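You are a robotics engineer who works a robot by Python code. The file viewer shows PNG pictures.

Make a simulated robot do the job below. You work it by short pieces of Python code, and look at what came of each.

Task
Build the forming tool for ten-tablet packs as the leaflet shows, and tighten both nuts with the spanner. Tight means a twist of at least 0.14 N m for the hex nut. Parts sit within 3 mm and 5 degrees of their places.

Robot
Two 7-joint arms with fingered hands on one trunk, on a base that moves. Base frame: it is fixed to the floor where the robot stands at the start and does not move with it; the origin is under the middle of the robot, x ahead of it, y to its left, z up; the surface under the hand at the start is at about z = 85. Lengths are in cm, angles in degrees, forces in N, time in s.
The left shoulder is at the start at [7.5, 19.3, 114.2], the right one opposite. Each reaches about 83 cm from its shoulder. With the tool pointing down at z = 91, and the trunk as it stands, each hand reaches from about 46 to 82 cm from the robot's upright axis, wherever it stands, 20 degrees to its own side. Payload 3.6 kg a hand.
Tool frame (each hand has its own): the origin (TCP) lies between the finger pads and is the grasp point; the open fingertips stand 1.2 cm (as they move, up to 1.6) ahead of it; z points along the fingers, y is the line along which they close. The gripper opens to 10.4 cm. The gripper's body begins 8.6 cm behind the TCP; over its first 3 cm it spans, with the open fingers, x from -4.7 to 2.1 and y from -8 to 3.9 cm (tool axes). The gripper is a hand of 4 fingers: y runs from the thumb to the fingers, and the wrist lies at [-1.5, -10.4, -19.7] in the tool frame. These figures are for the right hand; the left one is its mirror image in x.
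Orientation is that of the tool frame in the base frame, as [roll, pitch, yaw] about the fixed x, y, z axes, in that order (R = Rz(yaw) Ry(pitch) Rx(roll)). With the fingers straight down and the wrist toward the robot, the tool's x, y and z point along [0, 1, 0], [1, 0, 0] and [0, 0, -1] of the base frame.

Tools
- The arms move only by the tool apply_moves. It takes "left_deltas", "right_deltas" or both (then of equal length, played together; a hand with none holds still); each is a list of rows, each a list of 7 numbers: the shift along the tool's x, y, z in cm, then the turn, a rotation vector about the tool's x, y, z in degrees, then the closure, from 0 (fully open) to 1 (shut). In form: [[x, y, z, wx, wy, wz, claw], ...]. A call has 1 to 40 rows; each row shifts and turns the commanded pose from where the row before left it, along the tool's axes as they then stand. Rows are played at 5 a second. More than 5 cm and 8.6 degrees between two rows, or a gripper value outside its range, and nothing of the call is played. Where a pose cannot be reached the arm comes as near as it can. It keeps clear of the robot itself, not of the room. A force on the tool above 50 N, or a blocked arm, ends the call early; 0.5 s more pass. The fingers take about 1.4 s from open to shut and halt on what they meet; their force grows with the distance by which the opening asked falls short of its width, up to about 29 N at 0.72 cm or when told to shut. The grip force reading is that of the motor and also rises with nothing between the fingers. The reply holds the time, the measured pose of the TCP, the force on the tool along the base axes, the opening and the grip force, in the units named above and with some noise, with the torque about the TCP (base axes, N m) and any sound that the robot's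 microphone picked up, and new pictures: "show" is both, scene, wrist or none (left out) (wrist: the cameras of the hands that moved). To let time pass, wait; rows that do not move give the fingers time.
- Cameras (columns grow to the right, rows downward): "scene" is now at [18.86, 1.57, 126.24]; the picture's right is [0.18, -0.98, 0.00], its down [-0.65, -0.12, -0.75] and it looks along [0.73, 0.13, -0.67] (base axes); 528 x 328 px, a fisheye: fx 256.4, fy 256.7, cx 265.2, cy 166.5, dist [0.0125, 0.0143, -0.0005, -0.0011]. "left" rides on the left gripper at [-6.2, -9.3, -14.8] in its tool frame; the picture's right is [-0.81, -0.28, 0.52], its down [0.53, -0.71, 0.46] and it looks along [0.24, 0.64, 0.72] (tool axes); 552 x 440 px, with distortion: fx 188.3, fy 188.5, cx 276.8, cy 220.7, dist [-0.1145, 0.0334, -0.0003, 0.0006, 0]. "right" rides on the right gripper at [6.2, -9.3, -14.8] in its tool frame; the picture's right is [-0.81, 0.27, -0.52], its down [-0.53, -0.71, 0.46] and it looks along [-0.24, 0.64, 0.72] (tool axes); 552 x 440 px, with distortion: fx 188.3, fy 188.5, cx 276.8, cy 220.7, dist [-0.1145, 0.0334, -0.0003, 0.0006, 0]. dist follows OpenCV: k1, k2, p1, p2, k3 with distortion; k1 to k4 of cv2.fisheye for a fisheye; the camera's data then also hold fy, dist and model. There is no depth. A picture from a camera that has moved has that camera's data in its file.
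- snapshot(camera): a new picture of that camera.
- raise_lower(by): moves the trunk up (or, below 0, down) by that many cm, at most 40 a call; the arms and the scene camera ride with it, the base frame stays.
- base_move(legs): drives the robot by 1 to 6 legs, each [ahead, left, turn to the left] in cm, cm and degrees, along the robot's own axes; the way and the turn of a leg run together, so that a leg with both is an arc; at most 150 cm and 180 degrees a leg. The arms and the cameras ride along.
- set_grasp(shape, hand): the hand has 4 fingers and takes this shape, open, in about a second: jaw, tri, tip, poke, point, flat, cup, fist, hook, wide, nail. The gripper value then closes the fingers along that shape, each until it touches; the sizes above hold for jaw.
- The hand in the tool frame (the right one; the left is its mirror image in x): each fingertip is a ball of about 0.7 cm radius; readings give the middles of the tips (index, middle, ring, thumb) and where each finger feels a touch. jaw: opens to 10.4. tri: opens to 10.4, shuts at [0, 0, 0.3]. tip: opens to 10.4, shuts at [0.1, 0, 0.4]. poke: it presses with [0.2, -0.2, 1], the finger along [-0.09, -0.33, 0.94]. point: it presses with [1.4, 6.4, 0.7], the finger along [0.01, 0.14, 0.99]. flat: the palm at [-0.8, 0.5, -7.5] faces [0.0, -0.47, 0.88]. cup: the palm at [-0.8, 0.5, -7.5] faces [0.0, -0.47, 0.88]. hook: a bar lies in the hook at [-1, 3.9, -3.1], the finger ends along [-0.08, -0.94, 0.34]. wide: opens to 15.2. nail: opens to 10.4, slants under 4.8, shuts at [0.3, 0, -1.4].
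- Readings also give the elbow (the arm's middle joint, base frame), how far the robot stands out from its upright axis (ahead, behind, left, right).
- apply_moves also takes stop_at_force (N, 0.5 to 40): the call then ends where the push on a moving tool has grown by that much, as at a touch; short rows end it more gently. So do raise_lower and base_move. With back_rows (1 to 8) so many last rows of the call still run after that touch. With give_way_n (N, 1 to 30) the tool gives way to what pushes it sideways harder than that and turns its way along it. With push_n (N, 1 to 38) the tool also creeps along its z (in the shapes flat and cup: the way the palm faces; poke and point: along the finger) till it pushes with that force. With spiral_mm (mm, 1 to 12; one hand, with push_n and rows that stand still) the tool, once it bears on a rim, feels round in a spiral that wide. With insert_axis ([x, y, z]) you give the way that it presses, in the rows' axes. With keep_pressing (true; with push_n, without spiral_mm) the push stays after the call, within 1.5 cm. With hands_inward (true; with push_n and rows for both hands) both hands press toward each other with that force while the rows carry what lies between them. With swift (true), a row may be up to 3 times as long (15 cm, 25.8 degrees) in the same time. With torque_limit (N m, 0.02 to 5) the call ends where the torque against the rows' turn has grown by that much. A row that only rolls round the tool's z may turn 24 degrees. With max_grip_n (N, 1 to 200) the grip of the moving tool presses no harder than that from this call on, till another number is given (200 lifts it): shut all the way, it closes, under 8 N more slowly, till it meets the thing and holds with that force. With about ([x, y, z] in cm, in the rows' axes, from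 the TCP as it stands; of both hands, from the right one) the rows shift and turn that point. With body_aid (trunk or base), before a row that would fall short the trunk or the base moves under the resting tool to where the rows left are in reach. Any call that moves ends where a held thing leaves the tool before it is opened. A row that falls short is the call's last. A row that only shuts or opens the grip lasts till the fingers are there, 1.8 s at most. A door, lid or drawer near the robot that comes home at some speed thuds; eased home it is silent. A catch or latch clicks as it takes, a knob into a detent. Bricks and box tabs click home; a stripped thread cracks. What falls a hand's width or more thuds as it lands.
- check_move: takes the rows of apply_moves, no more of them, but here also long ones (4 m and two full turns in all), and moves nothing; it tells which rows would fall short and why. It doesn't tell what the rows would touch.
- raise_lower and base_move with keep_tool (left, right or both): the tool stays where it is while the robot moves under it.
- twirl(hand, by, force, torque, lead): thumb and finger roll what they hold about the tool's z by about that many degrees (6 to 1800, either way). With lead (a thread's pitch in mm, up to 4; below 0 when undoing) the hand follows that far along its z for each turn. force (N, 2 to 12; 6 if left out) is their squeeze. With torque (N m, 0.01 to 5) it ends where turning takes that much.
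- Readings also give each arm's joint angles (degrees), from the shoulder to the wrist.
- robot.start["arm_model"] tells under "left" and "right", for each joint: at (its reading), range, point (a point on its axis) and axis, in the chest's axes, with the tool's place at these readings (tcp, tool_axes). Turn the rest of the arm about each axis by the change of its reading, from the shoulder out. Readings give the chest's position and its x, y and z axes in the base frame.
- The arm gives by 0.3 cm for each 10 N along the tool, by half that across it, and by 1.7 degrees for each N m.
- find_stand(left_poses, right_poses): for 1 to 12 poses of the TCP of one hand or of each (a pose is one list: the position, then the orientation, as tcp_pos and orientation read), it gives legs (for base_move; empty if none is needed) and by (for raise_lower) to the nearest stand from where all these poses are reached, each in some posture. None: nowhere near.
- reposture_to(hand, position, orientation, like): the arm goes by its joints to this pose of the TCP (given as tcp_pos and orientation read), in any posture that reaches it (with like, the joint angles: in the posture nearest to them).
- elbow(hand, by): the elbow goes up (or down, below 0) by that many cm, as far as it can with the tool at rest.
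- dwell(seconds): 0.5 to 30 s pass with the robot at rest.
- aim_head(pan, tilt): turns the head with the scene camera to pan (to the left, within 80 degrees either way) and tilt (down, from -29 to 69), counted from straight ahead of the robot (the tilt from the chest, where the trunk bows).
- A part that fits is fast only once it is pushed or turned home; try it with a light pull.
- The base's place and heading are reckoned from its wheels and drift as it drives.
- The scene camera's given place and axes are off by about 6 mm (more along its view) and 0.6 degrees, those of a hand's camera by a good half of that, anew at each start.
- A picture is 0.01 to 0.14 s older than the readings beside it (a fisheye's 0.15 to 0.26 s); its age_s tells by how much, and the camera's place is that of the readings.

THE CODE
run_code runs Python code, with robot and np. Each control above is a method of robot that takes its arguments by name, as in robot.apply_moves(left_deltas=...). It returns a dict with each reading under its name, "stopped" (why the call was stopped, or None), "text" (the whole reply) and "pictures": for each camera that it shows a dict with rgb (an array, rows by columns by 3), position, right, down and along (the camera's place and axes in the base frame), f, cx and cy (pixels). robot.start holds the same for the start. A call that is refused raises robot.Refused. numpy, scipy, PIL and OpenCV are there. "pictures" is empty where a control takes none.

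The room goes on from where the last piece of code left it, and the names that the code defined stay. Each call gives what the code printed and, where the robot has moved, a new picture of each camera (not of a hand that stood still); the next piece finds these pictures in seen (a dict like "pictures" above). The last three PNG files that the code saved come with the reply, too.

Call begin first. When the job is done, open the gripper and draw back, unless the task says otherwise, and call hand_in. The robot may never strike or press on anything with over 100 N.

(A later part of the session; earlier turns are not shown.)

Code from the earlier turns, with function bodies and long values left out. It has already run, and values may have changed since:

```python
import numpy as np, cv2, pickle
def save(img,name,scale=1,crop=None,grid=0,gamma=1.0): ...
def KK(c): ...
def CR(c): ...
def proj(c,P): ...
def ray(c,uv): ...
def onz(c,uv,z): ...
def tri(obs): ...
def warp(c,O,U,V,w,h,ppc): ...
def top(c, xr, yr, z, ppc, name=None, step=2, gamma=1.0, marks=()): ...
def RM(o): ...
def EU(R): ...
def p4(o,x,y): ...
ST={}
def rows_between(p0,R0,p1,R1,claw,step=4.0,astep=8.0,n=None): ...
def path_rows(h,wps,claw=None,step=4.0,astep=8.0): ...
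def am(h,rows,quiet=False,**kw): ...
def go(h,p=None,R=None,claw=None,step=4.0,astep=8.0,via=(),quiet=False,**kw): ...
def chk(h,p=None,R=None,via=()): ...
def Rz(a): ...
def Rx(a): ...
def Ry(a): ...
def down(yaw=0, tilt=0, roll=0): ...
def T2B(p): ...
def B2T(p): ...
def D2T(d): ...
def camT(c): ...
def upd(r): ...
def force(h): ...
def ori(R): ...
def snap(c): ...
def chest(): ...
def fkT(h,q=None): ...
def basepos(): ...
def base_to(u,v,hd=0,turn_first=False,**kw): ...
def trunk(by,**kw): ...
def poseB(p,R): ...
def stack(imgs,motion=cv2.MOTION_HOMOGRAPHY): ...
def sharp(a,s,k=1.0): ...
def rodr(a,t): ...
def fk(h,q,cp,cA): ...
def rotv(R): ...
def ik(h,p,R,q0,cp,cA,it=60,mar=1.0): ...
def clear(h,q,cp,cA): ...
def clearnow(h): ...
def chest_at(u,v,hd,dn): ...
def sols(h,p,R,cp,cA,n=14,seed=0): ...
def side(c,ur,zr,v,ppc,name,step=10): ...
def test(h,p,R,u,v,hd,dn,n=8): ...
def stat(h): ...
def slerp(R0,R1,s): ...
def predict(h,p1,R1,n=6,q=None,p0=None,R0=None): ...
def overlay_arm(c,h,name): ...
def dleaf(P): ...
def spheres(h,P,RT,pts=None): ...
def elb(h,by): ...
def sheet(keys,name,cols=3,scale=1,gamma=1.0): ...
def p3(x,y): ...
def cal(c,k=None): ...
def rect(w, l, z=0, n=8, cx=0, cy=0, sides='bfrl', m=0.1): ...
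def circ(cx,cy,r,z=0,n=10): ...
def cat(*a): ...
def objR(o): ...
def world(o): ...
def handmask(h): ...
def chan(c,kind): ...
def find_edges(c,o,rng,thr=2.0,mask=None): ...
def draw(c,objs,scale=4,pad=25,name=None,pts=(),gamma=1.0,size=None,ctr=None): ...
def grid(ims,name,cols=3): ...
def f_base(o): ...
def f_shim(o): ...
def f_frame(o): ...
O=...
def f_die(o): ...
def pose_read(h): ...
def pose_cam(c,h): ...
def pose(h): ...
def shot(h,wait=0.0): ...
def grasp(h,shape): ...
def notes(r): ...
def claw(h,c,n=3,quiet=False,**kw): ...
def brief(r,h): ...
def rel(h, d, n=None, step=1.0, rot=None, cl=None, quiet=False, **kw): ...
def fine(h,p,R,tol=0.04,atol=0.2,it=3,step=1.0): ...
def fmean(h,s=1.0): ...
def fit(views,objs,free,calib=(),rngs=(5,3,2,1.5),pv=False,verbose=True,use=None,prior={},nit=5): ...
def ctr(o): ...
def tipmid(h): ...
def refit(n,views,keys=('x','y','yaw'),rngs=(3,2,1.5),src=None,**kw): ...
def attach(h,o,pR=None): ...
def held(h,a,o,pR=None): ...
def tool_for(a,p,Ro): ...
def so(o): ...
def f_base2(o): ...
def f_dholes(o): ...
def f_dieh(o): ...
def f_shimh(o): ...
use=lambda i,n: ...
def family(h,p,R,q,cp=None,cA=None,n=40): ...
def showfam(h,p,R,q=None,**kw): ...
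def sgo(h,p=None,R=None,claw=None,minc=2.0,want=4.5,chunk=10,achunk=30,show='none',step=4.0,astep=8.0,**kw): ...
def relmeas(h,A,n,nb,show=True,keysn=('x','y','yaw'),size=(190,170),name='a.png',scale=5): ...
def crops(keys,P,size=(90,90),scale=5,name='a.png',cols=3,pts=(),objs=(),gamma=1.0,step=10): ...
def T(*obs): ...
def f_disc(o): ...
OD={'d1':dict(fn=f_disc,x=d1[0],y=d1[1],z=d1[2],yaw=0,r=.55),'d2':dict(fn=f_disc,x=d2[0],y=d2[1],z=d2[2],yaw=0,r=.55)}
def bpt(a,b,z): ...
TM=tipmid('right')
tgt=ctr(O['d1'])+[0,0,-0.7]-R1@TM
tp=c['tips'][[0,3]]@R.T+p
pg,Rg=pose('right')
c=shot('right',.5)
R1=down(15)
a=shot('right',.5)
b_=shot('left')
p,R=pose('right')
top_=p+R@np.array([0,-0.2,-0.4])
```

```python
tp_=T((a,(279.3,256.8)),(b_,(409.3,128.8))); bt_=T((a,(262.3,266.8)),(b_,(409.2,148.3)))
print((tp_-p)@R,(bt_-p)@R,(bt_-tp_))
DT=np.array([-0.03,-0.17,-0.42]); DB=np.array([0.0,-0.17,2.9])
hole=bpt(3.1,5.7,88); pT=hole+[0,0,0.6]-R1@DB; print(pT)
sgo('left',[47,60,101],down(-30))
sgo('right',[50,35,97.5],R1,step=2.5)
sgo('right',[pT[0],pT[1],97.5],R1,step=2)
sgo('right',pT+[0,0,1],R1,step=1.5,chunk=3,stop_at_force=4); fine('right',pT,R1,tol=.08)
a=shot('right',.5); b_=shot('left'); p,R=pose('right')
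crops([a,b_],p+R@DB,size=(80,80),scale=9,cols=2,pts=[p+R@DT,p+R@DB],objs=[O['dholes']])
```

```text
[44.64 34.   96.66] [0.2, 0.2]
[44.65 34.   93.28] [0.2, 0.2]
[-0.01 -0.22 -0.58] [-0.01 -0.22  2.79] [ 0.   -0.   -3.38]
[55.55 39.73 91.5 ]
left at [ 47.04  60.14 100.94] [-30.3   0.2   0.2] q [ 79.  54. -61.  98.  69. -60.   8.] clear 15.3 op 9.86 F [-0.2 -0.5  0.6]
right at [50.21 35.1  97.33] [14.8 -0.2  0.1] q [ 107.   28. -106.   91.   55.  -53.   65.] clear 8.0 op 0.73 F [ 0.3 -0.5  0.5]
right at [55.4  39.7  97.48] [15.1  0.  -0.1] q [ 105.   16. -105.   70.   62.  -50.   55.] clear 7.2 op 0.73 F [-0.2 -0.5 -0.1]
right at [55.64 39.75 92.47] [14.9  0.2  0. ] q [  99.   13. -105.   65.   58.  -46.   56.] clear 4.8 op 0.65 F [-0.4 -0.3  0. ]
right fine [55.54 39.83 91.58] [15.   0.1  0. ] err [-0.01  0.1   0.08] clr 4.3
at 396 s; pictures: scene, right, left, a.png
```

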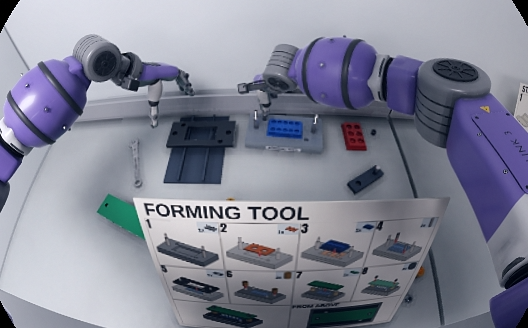

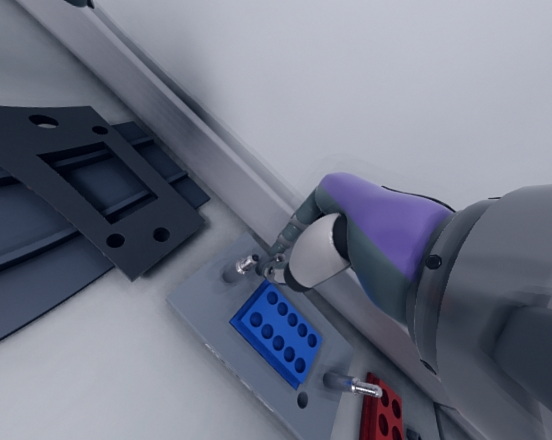

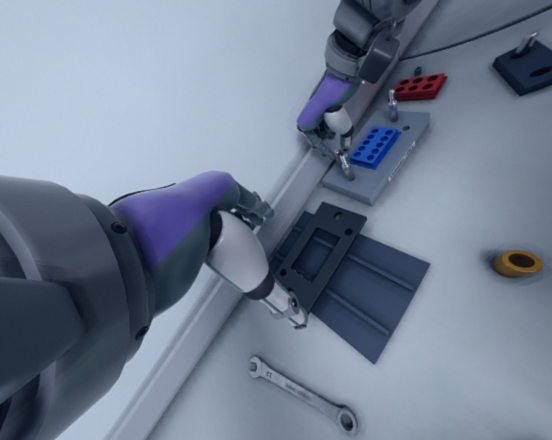

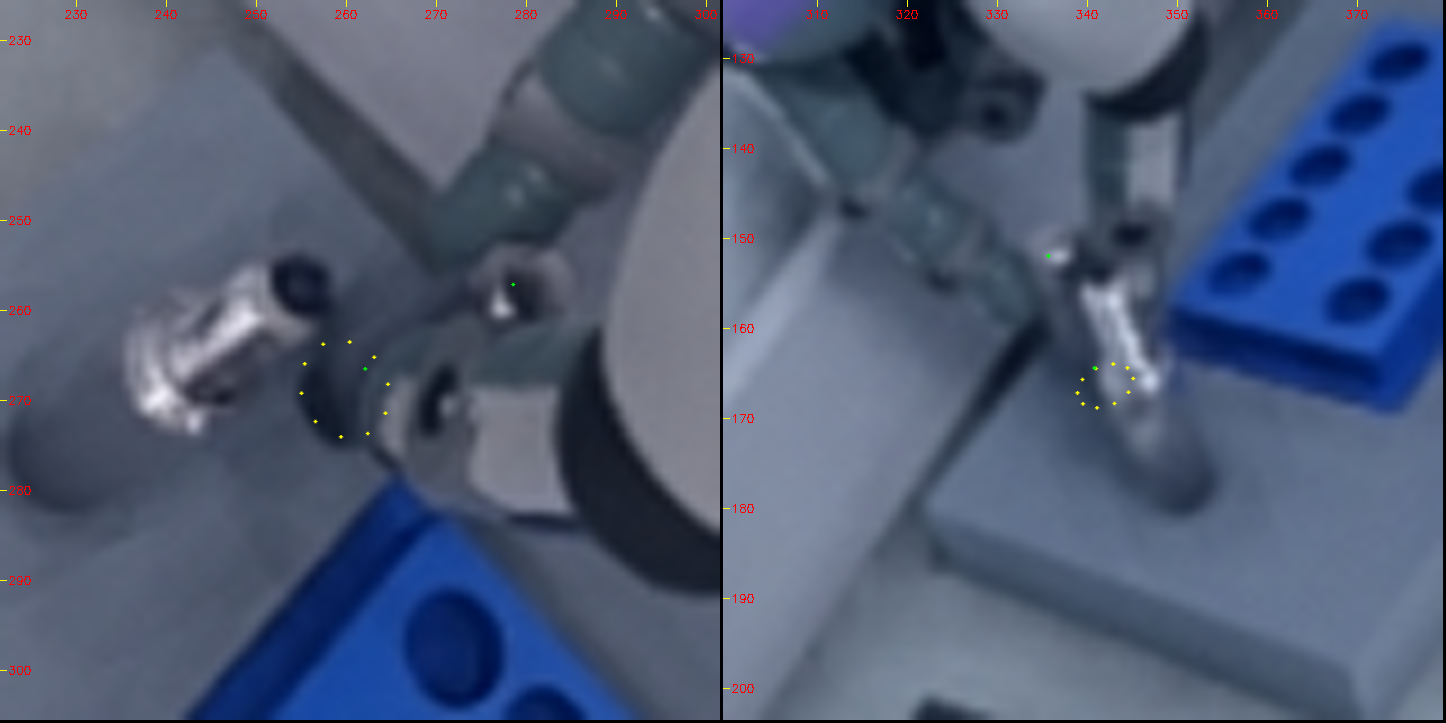

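```python
O['dieh'].update(x=51.80,y=34.27,z=88.95,yaw=-5.55,pit=0,rol=0)
def f_asm(o):
    # reference features of the assembly, origin at base top
    d=O['dieh']; L=[]
    P,N,pol=f_dieh(d); P=P@Rz(d['yaw']-O['base']['yaw']).T+(ctr(d)-ctr(O['base']))@Rz(O['base']['yaw'])
    return P,N,pol
O['asm']=dict(O['base'],fn=f_asm)
NOMASK=np.zeros((440,552),np.uint8)
def tipmask(h):
    m=np.zeros((440,552),np.uint8); P=np.array([(552,180),(440,205),(385,183),(330,168),(300,200),(267,245),(258,268),(262,280),(290,296),(305,304),(335,290),(352,275),(400,325),(430,370),(490,440),(552,440)])
    if h=='left': P[:,0]=553-P[:,0]
    cv2.fillPoly(m,[P.astype(np.int32)],1); return m
TMK={h:tipmask(h) for h in('left','right')}
def locate(h,c=None):
    if c is None: c=shot(h,.5)
    c['mask']=TMK[h]; o=refit('asm',[c],('x','y'),rngs=(2.5,1.5)); return ctr(o)-ctr(O['asm'])
off=locate('right',a); DB=np.array([-0.01,-0.21,2.8])
d=hole+off-(p+R@DB); print(off,d)
r=rel('right',[d[0],d[1],d[2]+0.25],n=3)
off=locate('right'); p,R=pose('right'); d=hole+off-(p+R@DB); print(d)
r=rel('right',[d[0],d[1],-1.0],step=0.1,stop_at_force=2)
p,R=pose('right'); print(p+R@DB, fmean('right'))
a=shot('right'); crops([a],p+R@DB,size=(80,80),scale=8,cols=1,pts=[p+R@DT,p+R@DB],objs=[O['dholes']])
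```

```text
n 60 med|res| 0.12 asm x=51.70(0.01) y=34.15(0.01)
[-0.07 -0.15  0.  ] [-0.04 -0.23 -0.79]
t 396.4 right p [55.57 39.55 91.01] ytr [15.   0.1 -0.1] F [ 0.3 -0.1 -0.3] T [-0.02  0.02 -0.01] op 0.65 gf 4.2 clr 4.3  ['right_touch: [[0.02, 0.39, 0.42], -, -, [-0.11, -0.74, 0.29]]']
n 60 med|res| 0.11 asm x=51.67(0.01) y=34.14(0.01)
[-0.09  0.03 -0.21]
t 398.1 right p [55.53 39.5  90.99] ytr [14.9  0.2 -0. ] F [-0.3  0.2  0.2] T [ 0.01 -0.02 -0.01] op 0.61 gf 5.6 clr 4.3 STOP: stopped in row 3 (right hand): the force on the tool changed by as much as was asked; the commanded pose now lies on the row's line, as far along as the tool got ['right_touch: [[0.05, 0.46, 0.34], -, -, [-0.14, -0.67, 0.21]]', "stopped in row 3 (right hand): the force on the tool changed by as much as was asked; the commanded pose now lies on the row's line, as far along as the tool got"]
[55.34 39.44 88.19] (array([-0.22,  0.66,  0.1 ]), array([ 0.03, -0.03, -0.01]))
at 399 s; pictures: scene, right, a.png
```

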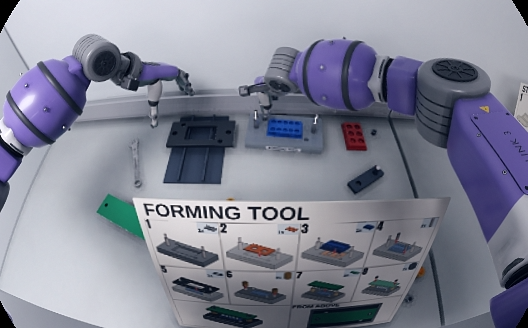

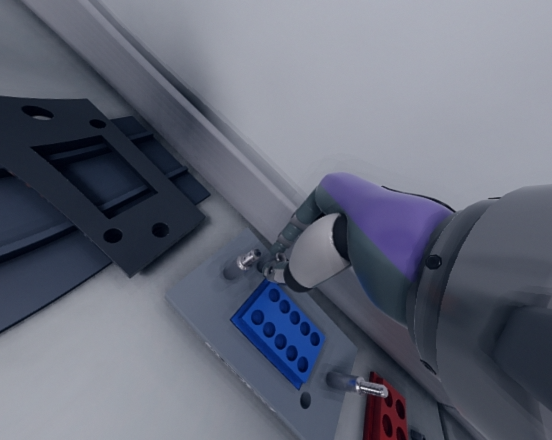

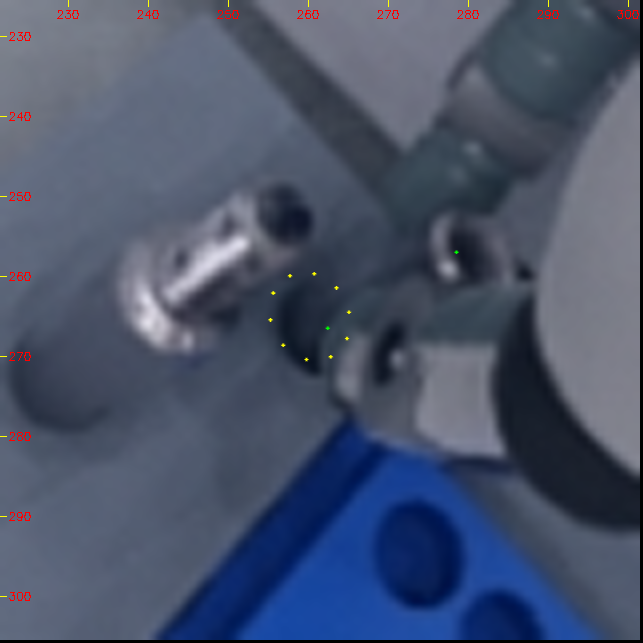

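```python
r=rel('right',[0,0,0.5],step=0.25)
grasp('left','tip'); claw('left',.8,quiet=True)
sgo('left',[54,54,98],down(-70))
a=shot('right',.5); b_=shot('left'); p,R=pose('right')
crops([a,b_],p+R@DB,size=(60,60),scale=12,cols=2,pts=[p+R@DT,p+R@DB],objs=[O['dholes']],gamma=.7)
```

```text
t 399.9 right p [55.58 39.63 91.47] ytr [15.   0.2  0.1] F [-0.4  1.5 -0.4] T [0.01 0.   0.  ] op 0.75 gf 3.9 clr 4.5  ['right_touch: [[-0.01, 0.47, 0.42], -, -, [-0.07, -0.74, 0.26]]']
left at [53.9  54.12 98.15] [-69.8   0.    0. ] q [ 86.  28. -59.  52.  93. -72. -57.] clear 7.9 op 1.98 F [ 0.1  0.  -0.4]
at 406 s; pictures: scene, right, left, a.png
```

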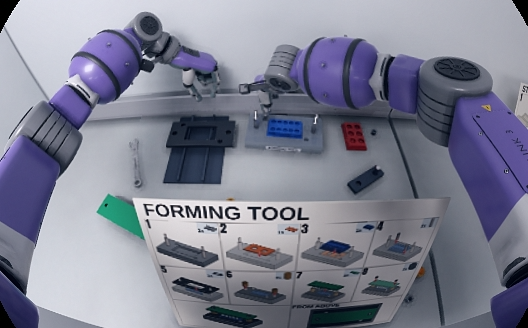

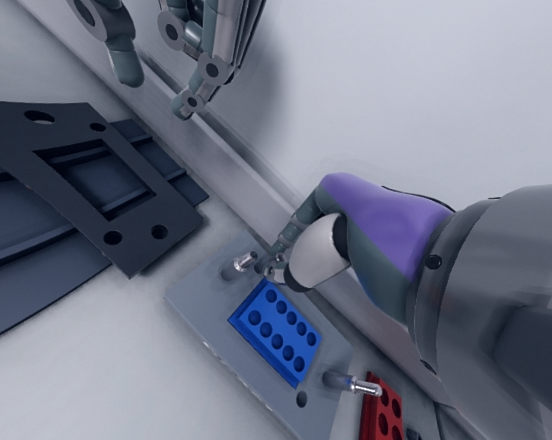

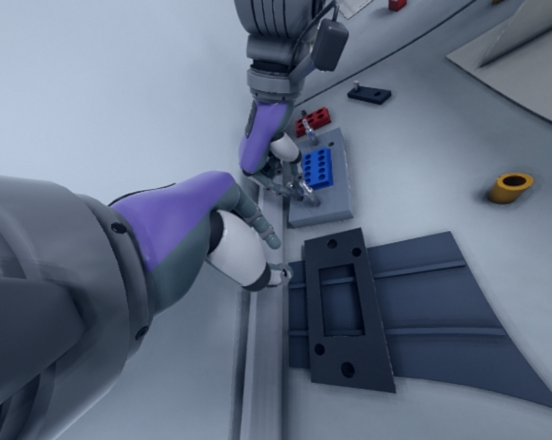

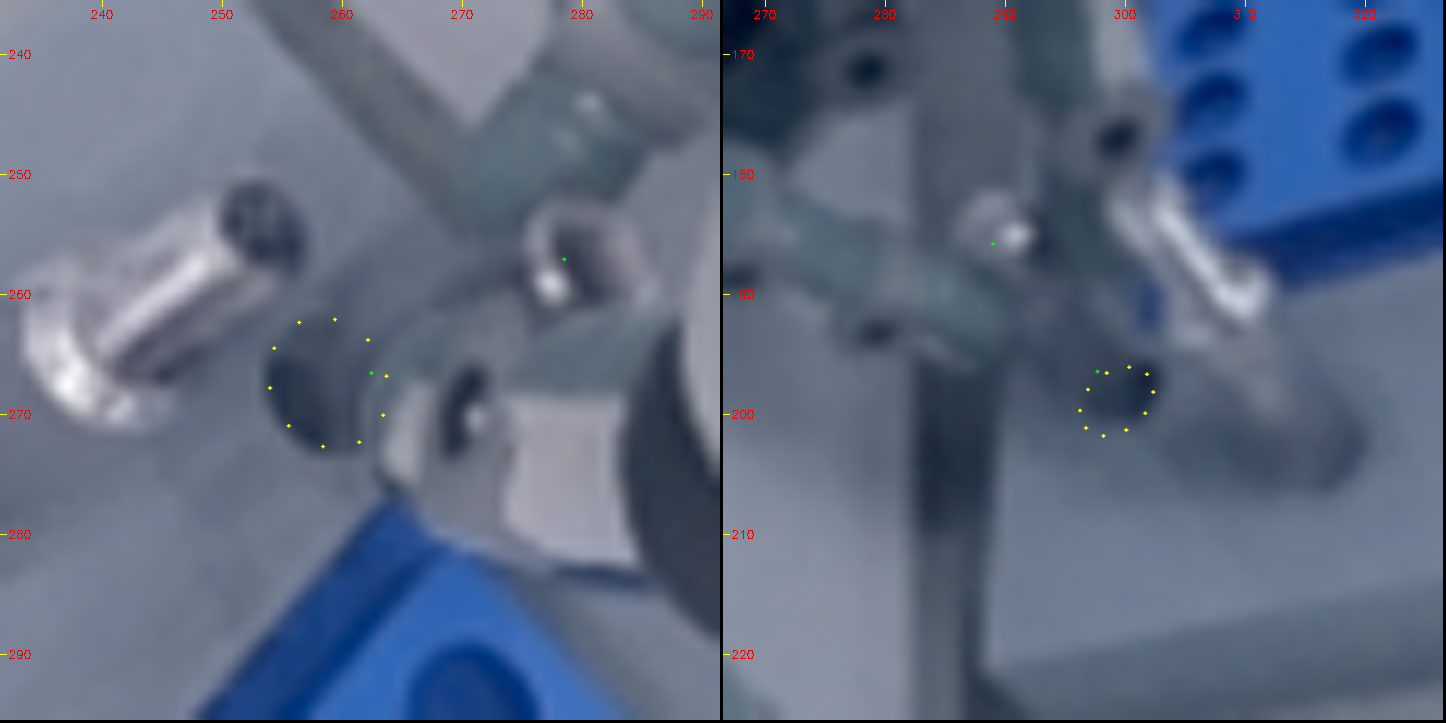

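```python
DB=np.array([-0.07,-0.01,2.8])
def try_in(h,hole,DB,depth=1.2,f=2.0,pre=0.3):
    off=locate(h); p,R=pose(h); d=hole+off-(p+R@DB)
    rel(h,[d[0],d[1],d[2]+pre],n=3,quiet=True)
    off=locate(h); p,R=pose(h); d=hole+off-(p+R@DB); print('left over',d)
    rel(h,[d[0],d[1],0],n=1,quiet=True)
    r=rel(h,[0,0,d[2]-depth],step=0.08,stop_at_force=f,quiet=True)
    c=shot(h,.5); off=locate(h,c); p,R=pose(h); print('end rel hole',p+R@DB-hole-off,'F',fmean(h)[0],ST.get(h+'_touch'))
    return c,r
a,r=try_in('right',hole,DB)
b_=shot('left'); p,R=pose('right')
crops([a,b_],p+R@DB,size=(60,60),scale=10,cols=2,pts=[p+R@DT,p+R@DB],objs=[O['dholes']],gamma=.7)
```

```text
n 60 med|res| 0.14 asm x=51.73(0.01) y=34.20(0.01)
n 59 med|res| 0.14 asm x=51.71(0.01) y=34.20(0.01)
left over [-0.01  0.01 -0.39]
t 409.8 right p [55.28 39.61 90.93] ytr [15.   0.1 -0.1] F [0.3 0.1 0.1] T [-0.02 -0.04  0.04] op 0.77 gf 5.0 clr 4.2 STOP: stopped in row 6 (right hand): the force on the tool changed by as much as was asked; the commanded pose now lies on the row's line, as far along as the tool got ['right_touch: [[0.02, 0.39, 0.41], -, -, [-0.02, -0.69, 0.33]]', "stopped in row 6 (right hand): the force on the tool changed by as much as was asked; the commanded pose now lies on the row's line, as far along as the tool got"]
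n 59 med|res| 0.13 asm x=51.72(0.01) y=34.09(0.01)
end rel hole [-0.05  0.04  0.15] F [-0.22  0.03  1.2 ] [[0.06, 0.4, 0.43], None, None, [-0.09, -0.72, 0.36]]
at 411 s; pictures: scene, right, a.png
```

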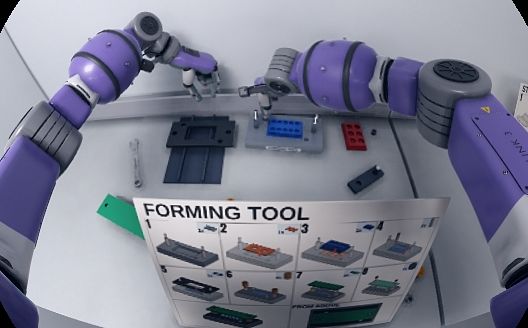

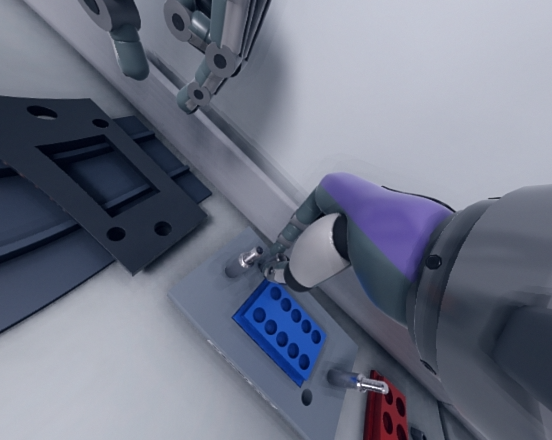

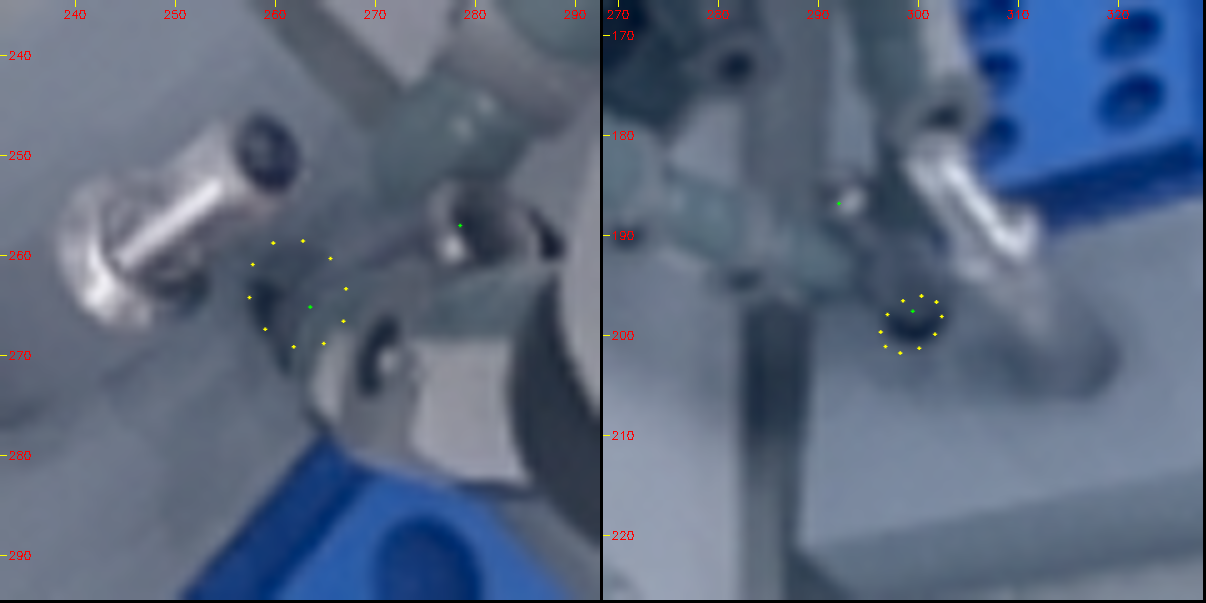

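```python
def ashot(h,n=6):
    cs=[shot(h) for i in range(n)]; c=cs[-1]; c['rgb']=np.mean([x['rgb'] for x in cs],0).round().astype(np.uint8); return c
def relcam(c,h=None):
    # camera moved so that the assembly is where the model has it
    c=dict(c); off=locate(c['cam'],c); c2=cal(c); c2['position']=c2['position']-off; c2['tcp']=(c['tcp'][0]-off,c['tcp'][1]); return c2
def enh(c,P,size=40,scale=16,pts=(),objs=(),lo=2,hi=92):
    c=dict(cal(c)); m=proj(c,np.array(P,float)).astype(int); sub=c['rgb'][max(m[1]-size//2,0):m[1]+size//2,max(m[0]-size//2,0):m[0]+size//2]
    a,b=np.percentile(sub,[lo,hi]); c['rgb']=np.clip((c['rgb']-a)/(b-a)*255,0,255).astype(np.uint8); return c
a=relcam(ashot('right')); b_=relcam(ashot('left')); p,R=a['tcp']
hc=dict(fn=f_disc,x=hole[0],y=hole[1],z=88,yaw=0,r=.6)
crops([enh(a,hole,26),enh(b_,hole,22)],hole+[0,0,1],size=(44,44),scale=18,cols=2,objs=[hc],step=5); print(p)
```

```text
n 59 med|res| 0.13 asm x=51.72(0.01) y=34.10(0.01)
n 59 med|res| 0.22 asm x=51.64(0.01) y=34.05(0.02)
[55.33 39.8  90.95]
at 411 s; pictures: a.png
```

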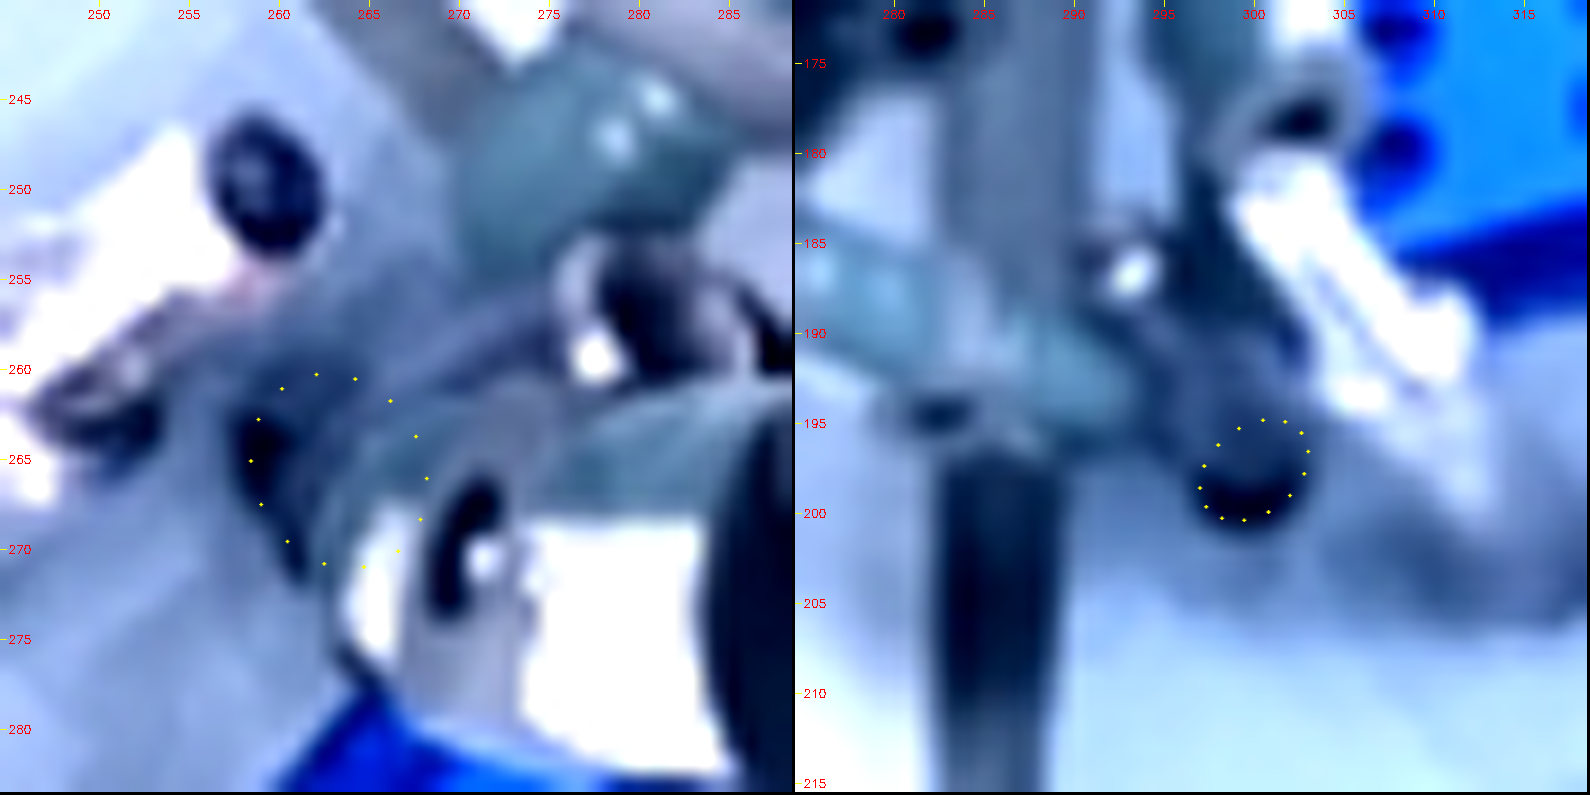

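```python
r=rel('right',[0,0,0.3],n=2,quiet=True)
a,r=try_in('right',hole+[-0.02,0.2,0],DB,pre=0.4)
a=relcam(ashot('right')); b_=relcam(ashot('left')); p,R=a['tcp']
crops([enh(a,hole,26),enh(b_,hole,22)],hole+[0,0,1],size=(44,44),scale=12,cols=2,objs=[hc],step=5); print(p)
```

```text
n 59 med|res| 0.16 asm x=51.78(0.01) y=34.12(0.01)
n 59 med|res| 0.08 asm x=51.62(0.01) y=34.07(0.01)
left over [-0.01 -0.03 -0.39]
t 416.3 right p [55.42 39.81 90.81] ytr [15.   0.1 -0. ] F [ 1.2 -0.   0.5] T [-0.01 -0.03  0.  ] op 0.66 gf 4.7 clr 4.2 STOP: stopped in row 8 (right hand): the force on the tool changed by as much as was asked; the commanded pose now lies on the row's line, as far along as the tool got ['right_touch: [[0.03, 0.48, 0.41], -, -, [0.0, -0.73, 0.22]]', "stopped in row 8 (right hand): the force on the tool changed by as much as was asked; the commanded pose now lies on the row's line, as far along as the tool got"]
n 59 med|res| 0.11 asm x=51.74(0.01) y=34.20(0.01)
end rel hole [ 0.09 -0.07  0.  ] F [0.29 0.73 0.  ] [[0.02, 0.39, 0.44], None, None, [-0.04, -0.74, 0.31]]
n 59 med|res| 0.13 asm x=51.74(0.01) y=34.21(0.01)
n 59 med|res| 0.24 asm x=51.63(0.01) y=34.06(0.02)
[55.45 39.89 90.8 ]
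at 418 s; pictures: scene, a.png
```

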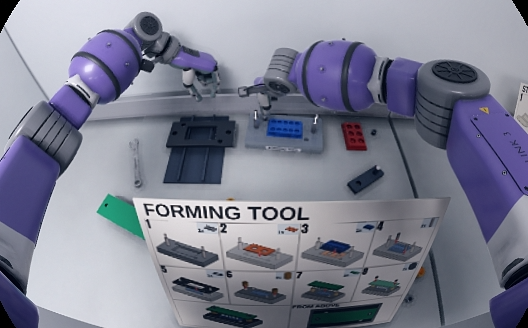

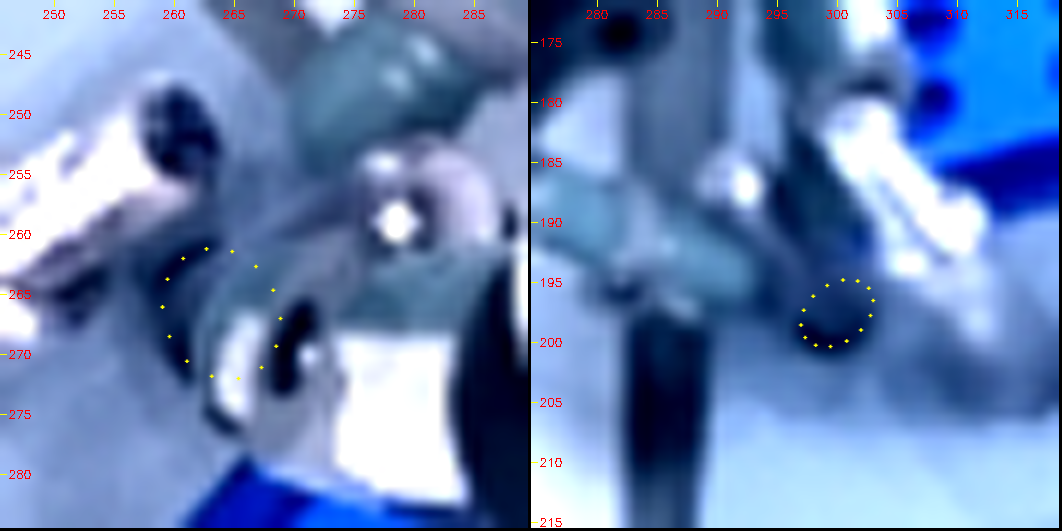

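```python
r=upd(robot.dwell(seconds=0.5)); brief(r,'right'); stat('left')
a=relcam(ashot('right')); b_=relcam(ashot('left')); p,R=a['tcp']
t_=T((a,(281.7,257.2)),(b_,(291.7,186.7))); print('top rel hole',t_-hole,'tcp rel hole',p-hole)
for z in(91.3,91.5,91.7): print(z,onz(a,(281.7,257.2),z)-hole)
crops([enh(a,hole+[0,0,2],36),enh(b_,hole+[0,0,2],26)],hole+[0,0,1.8],size=(48,48),scale=15,cols=2,objs=[hc],pts=[hole+[0,0,z] for z in(1,2,3,3.5)],step=5)
```

```text
t 418.3 right p [55.42 39.79 90.8 ] ytr [15.   0.1 -0. ] F [0.  0.3 0.2] T [ 0.02 -0.03 -0.05] op 0.73 gf 4.0 clr 4.1  ['left_mean force: [0.02, 0.07, 0.15]', 'right_mean force: [0.24, 0.27, 0.53]', 'right_touch: [[0.01, 0.42, 0.38], -, -, [-0.03, -0.66, 0.27]]']
left q [ 86.  28. -59.  52.  93. -72. -56.] clear 8.0 el [ 23.2  70.3 117.3]
n 59 med|res| 0.13 asm x=51.74(0.01) y=34.20(0.01)
n 59 med|res| 0.24 asm x=51.63(0.01) y=34.05(0.02)
[55.42 39.59 91.29] [0.6, 0.3]
top rel hole [ 0.04 -0.09  3.29] tcp rel hole [0.06 0.2  2.8 ]
91.3 [ 0.1  -0.11  3.3 ]
91.5 [-0.05 -0.05  3.5 ]
91.7 [-0.2  0.   3.7]
at 418 s; pictures: scene, a.png
```

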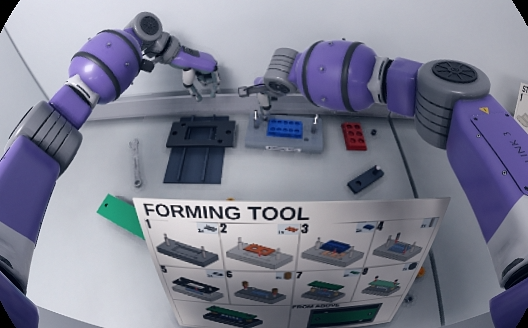

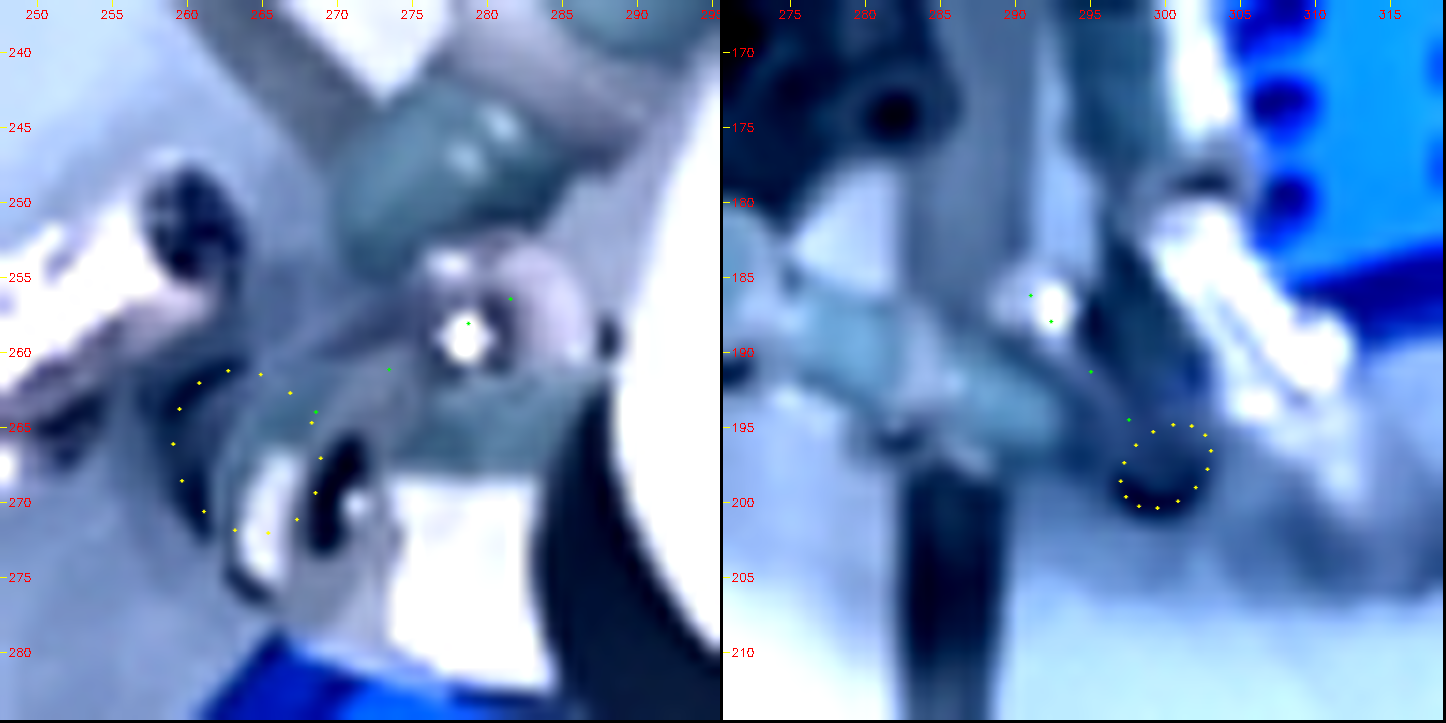

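```python
r=rel('right',[-0.03,0.12,0],n=2,quiet=True)
r=rel('right',[0,0,-1.0],step=0.08,stop_at_force=4)
print(fmean('right'))
a=relcam(ashot('right',3)); b_=relcam(ashot('left',3)); p,R=a['tcp']; print(p-hole)
crops([enh(a,hole+[0,0,2],36),enh(b_,hole+[0,0,2],26)],hole+[0,0,1.8],size=(48,48),scale=12,cols=2,objs=[hc],pts=[hole+[0,0,z] for z in(1,2,3,3.5)],step=5)
```

```text
t 420.4 right p [55.17 39.86 90.5 ] ytr [14.9  0.2  0. ] F [-0.4 -0.8 -0.3] T [-0.03  0.02 -0.02] op 0.0 gf 1.2 clr 4.0 STOP: stopped in row 6 (right hand): the held thing left the tool; the commanded pose is now the measured one ['stopped in row 6 (right hand): the held thing left the tool; the commanded pose is now the measured one']
(array([-0.16, -0.47, -0.3 ]), array([-0.03,  0.03,  0.01]))
n 58 med|res| 0.1 asm x=51.66(0.01) y=34.19(0.01)
n 60 med|res| 0.24 asm x=51.63(0.01) y=34.03(0.02)
[-0.11  0.27  2.51]
at 421 s; pictures: scene, right, a.png
```

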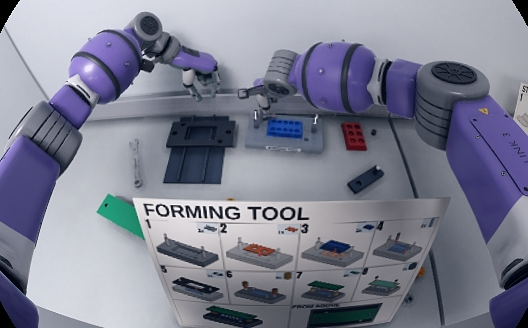

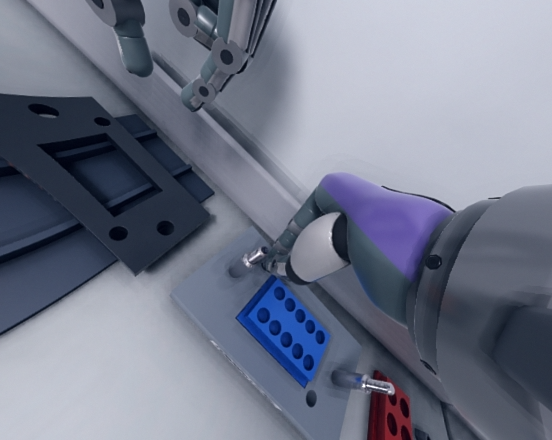

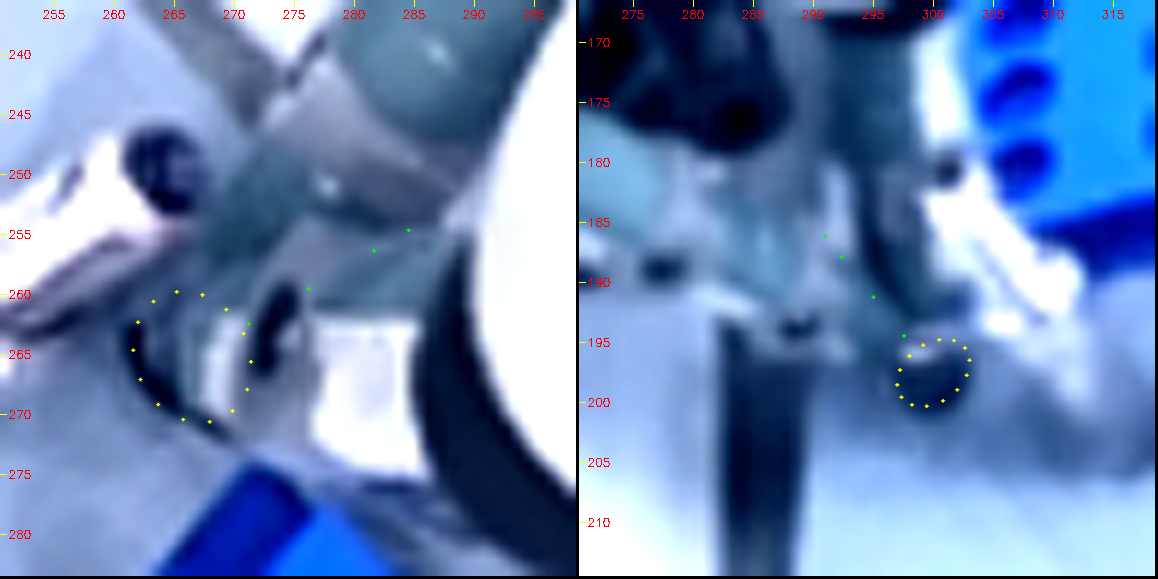

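```python
b0=ashot('left',3)
r=rel('right',[0,0,6.5],step=0.8,stop_at_force=4)
a=ashot('right',3); b_=ashot('left',3)
crops([b0,b_,a],hole+[0,-2,0],size=(110,110),scale=5,cols=3,gamma=.75)
```

```text
t 424.6 right p [55.24 39.92 97.21] ytr [15.   0.1 -0.1] F [ 0.5  1.  -0.4] T [-0.02 -0.02  0.  ] op 0.0 gf 9.8 clr 6.8  []
at 425 s; pictures: scene, right, a.png
```

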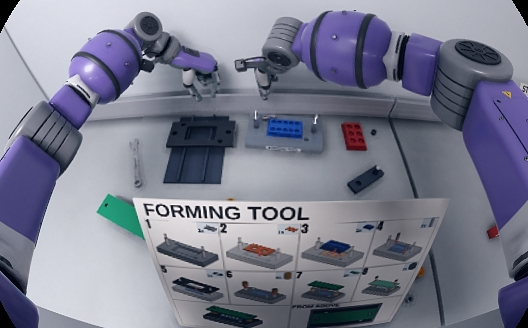

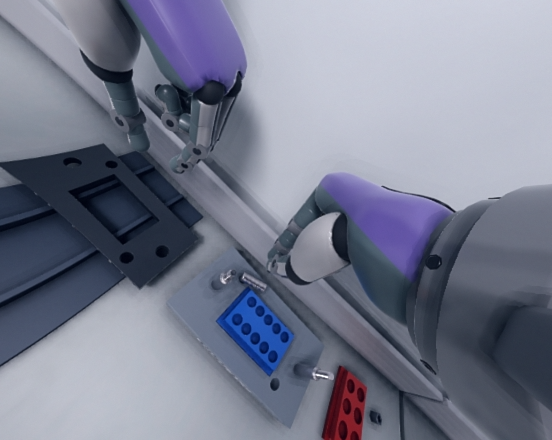

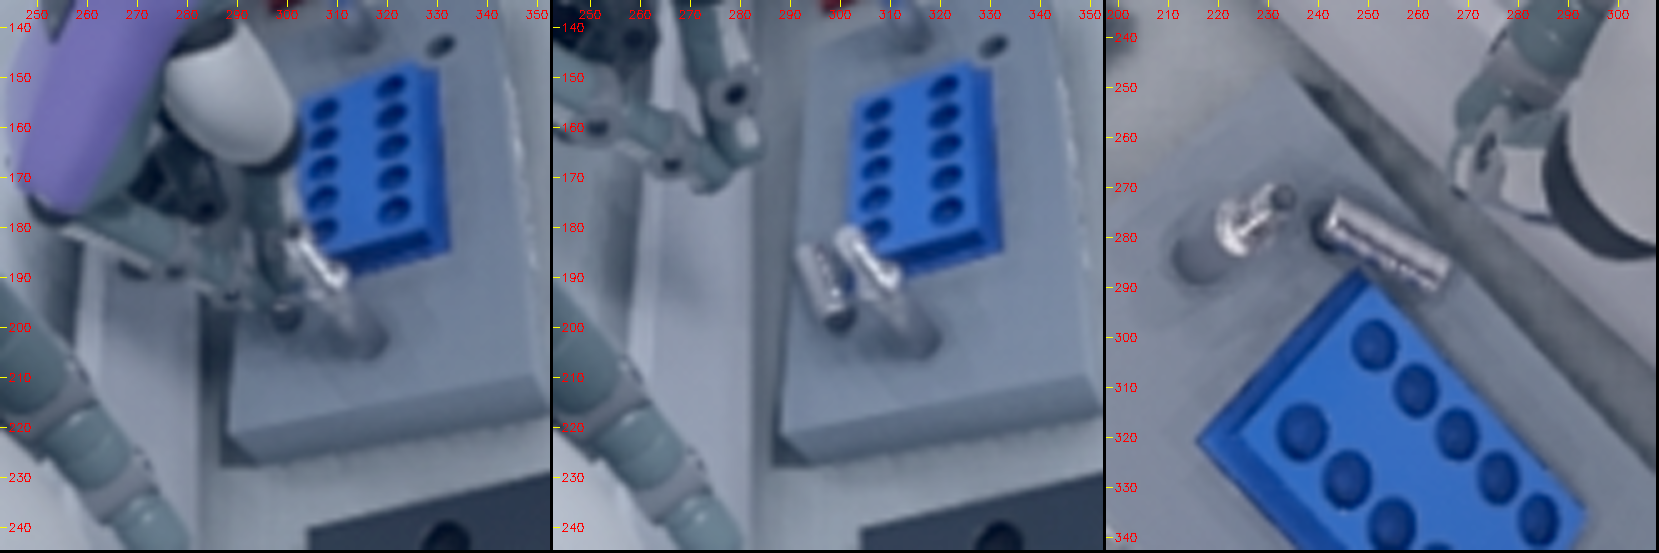

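```python
sgo('right',[53,33,97.5],down(10))
a=relcam(ashot('right')); b_=relcam(ashot('left'))
dm=hole+[0.8,-1.7,0.6]
crops([a,b_],dm,size=(50,50),scale=15,cols=2,objs=[hc],step=5,gamma=.8)
```

```text
right at [52.91 33.07 97.53] [10.2 -0.1 -0. ] q [ 106.   28. -105.   85.   56.  -53.   64.] clear 7.7 op 0.0 F [ 0.7 -0.6  0.5]
n 60 med|res| 0.11 asm x=51.78(0.01) y=34.11(0.01)
n 60 med|res| 0.22 asm x=51.63(0.01) y=34.03(0.02)
at 426 s; pictures: scene, right, a.png
```

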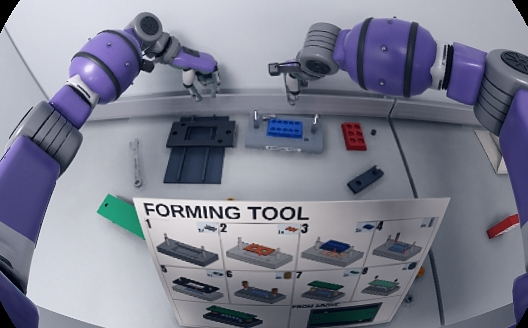

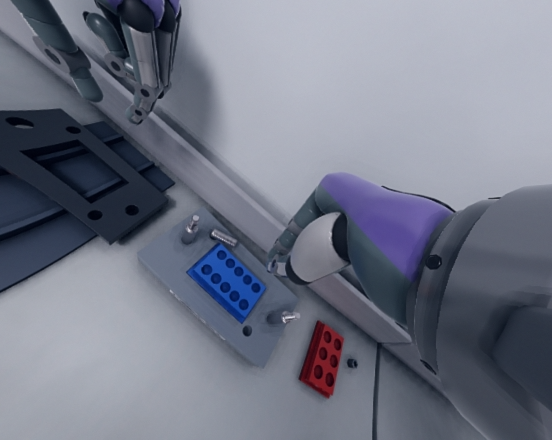

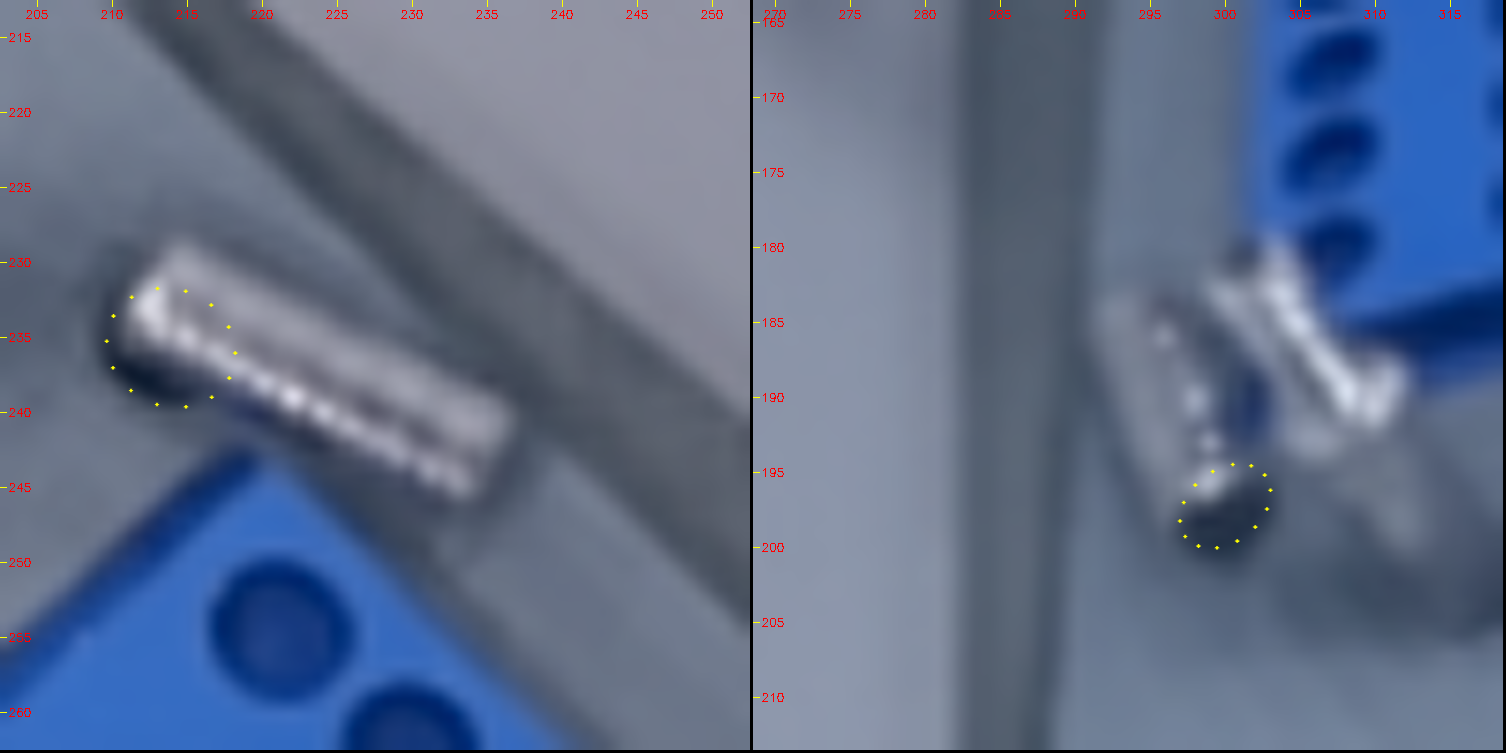

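```python
e1,e2=onz(a,[(212.4,232.6),(235.3,242.4)],88.58); print(e1,e2,np.linalg.norm(e1-e2),np.degrees(np.arctan2(*(e2-e1)[1::-1])))
s1,s2=onz(a,[(225.7,233.7),(222.3,241.2)],88.58); print('width',np.linalg.norm(s1-s2))
print('in base coords',(np.array([e1,e2])-ctr(O['base']))@Rz(O['base']['yaw']))
print(proj(b_,np.array([e1,e2])))
top(a,(50,63),(28,46),88.0,55,'a.png',step=1)
```

```text
[55.29 40.08 88.58] [56.4  36.8  88.58] 3.4558538004058645 -71.32686242232286
width 1.2864403957995738
in base coords [[2.97 6.08 0.57]
 [4.37 2.92 0.57]]
[[299.15 197.  ]
 [293.09 185.23]]
at 426 s; pictures: a.png
```

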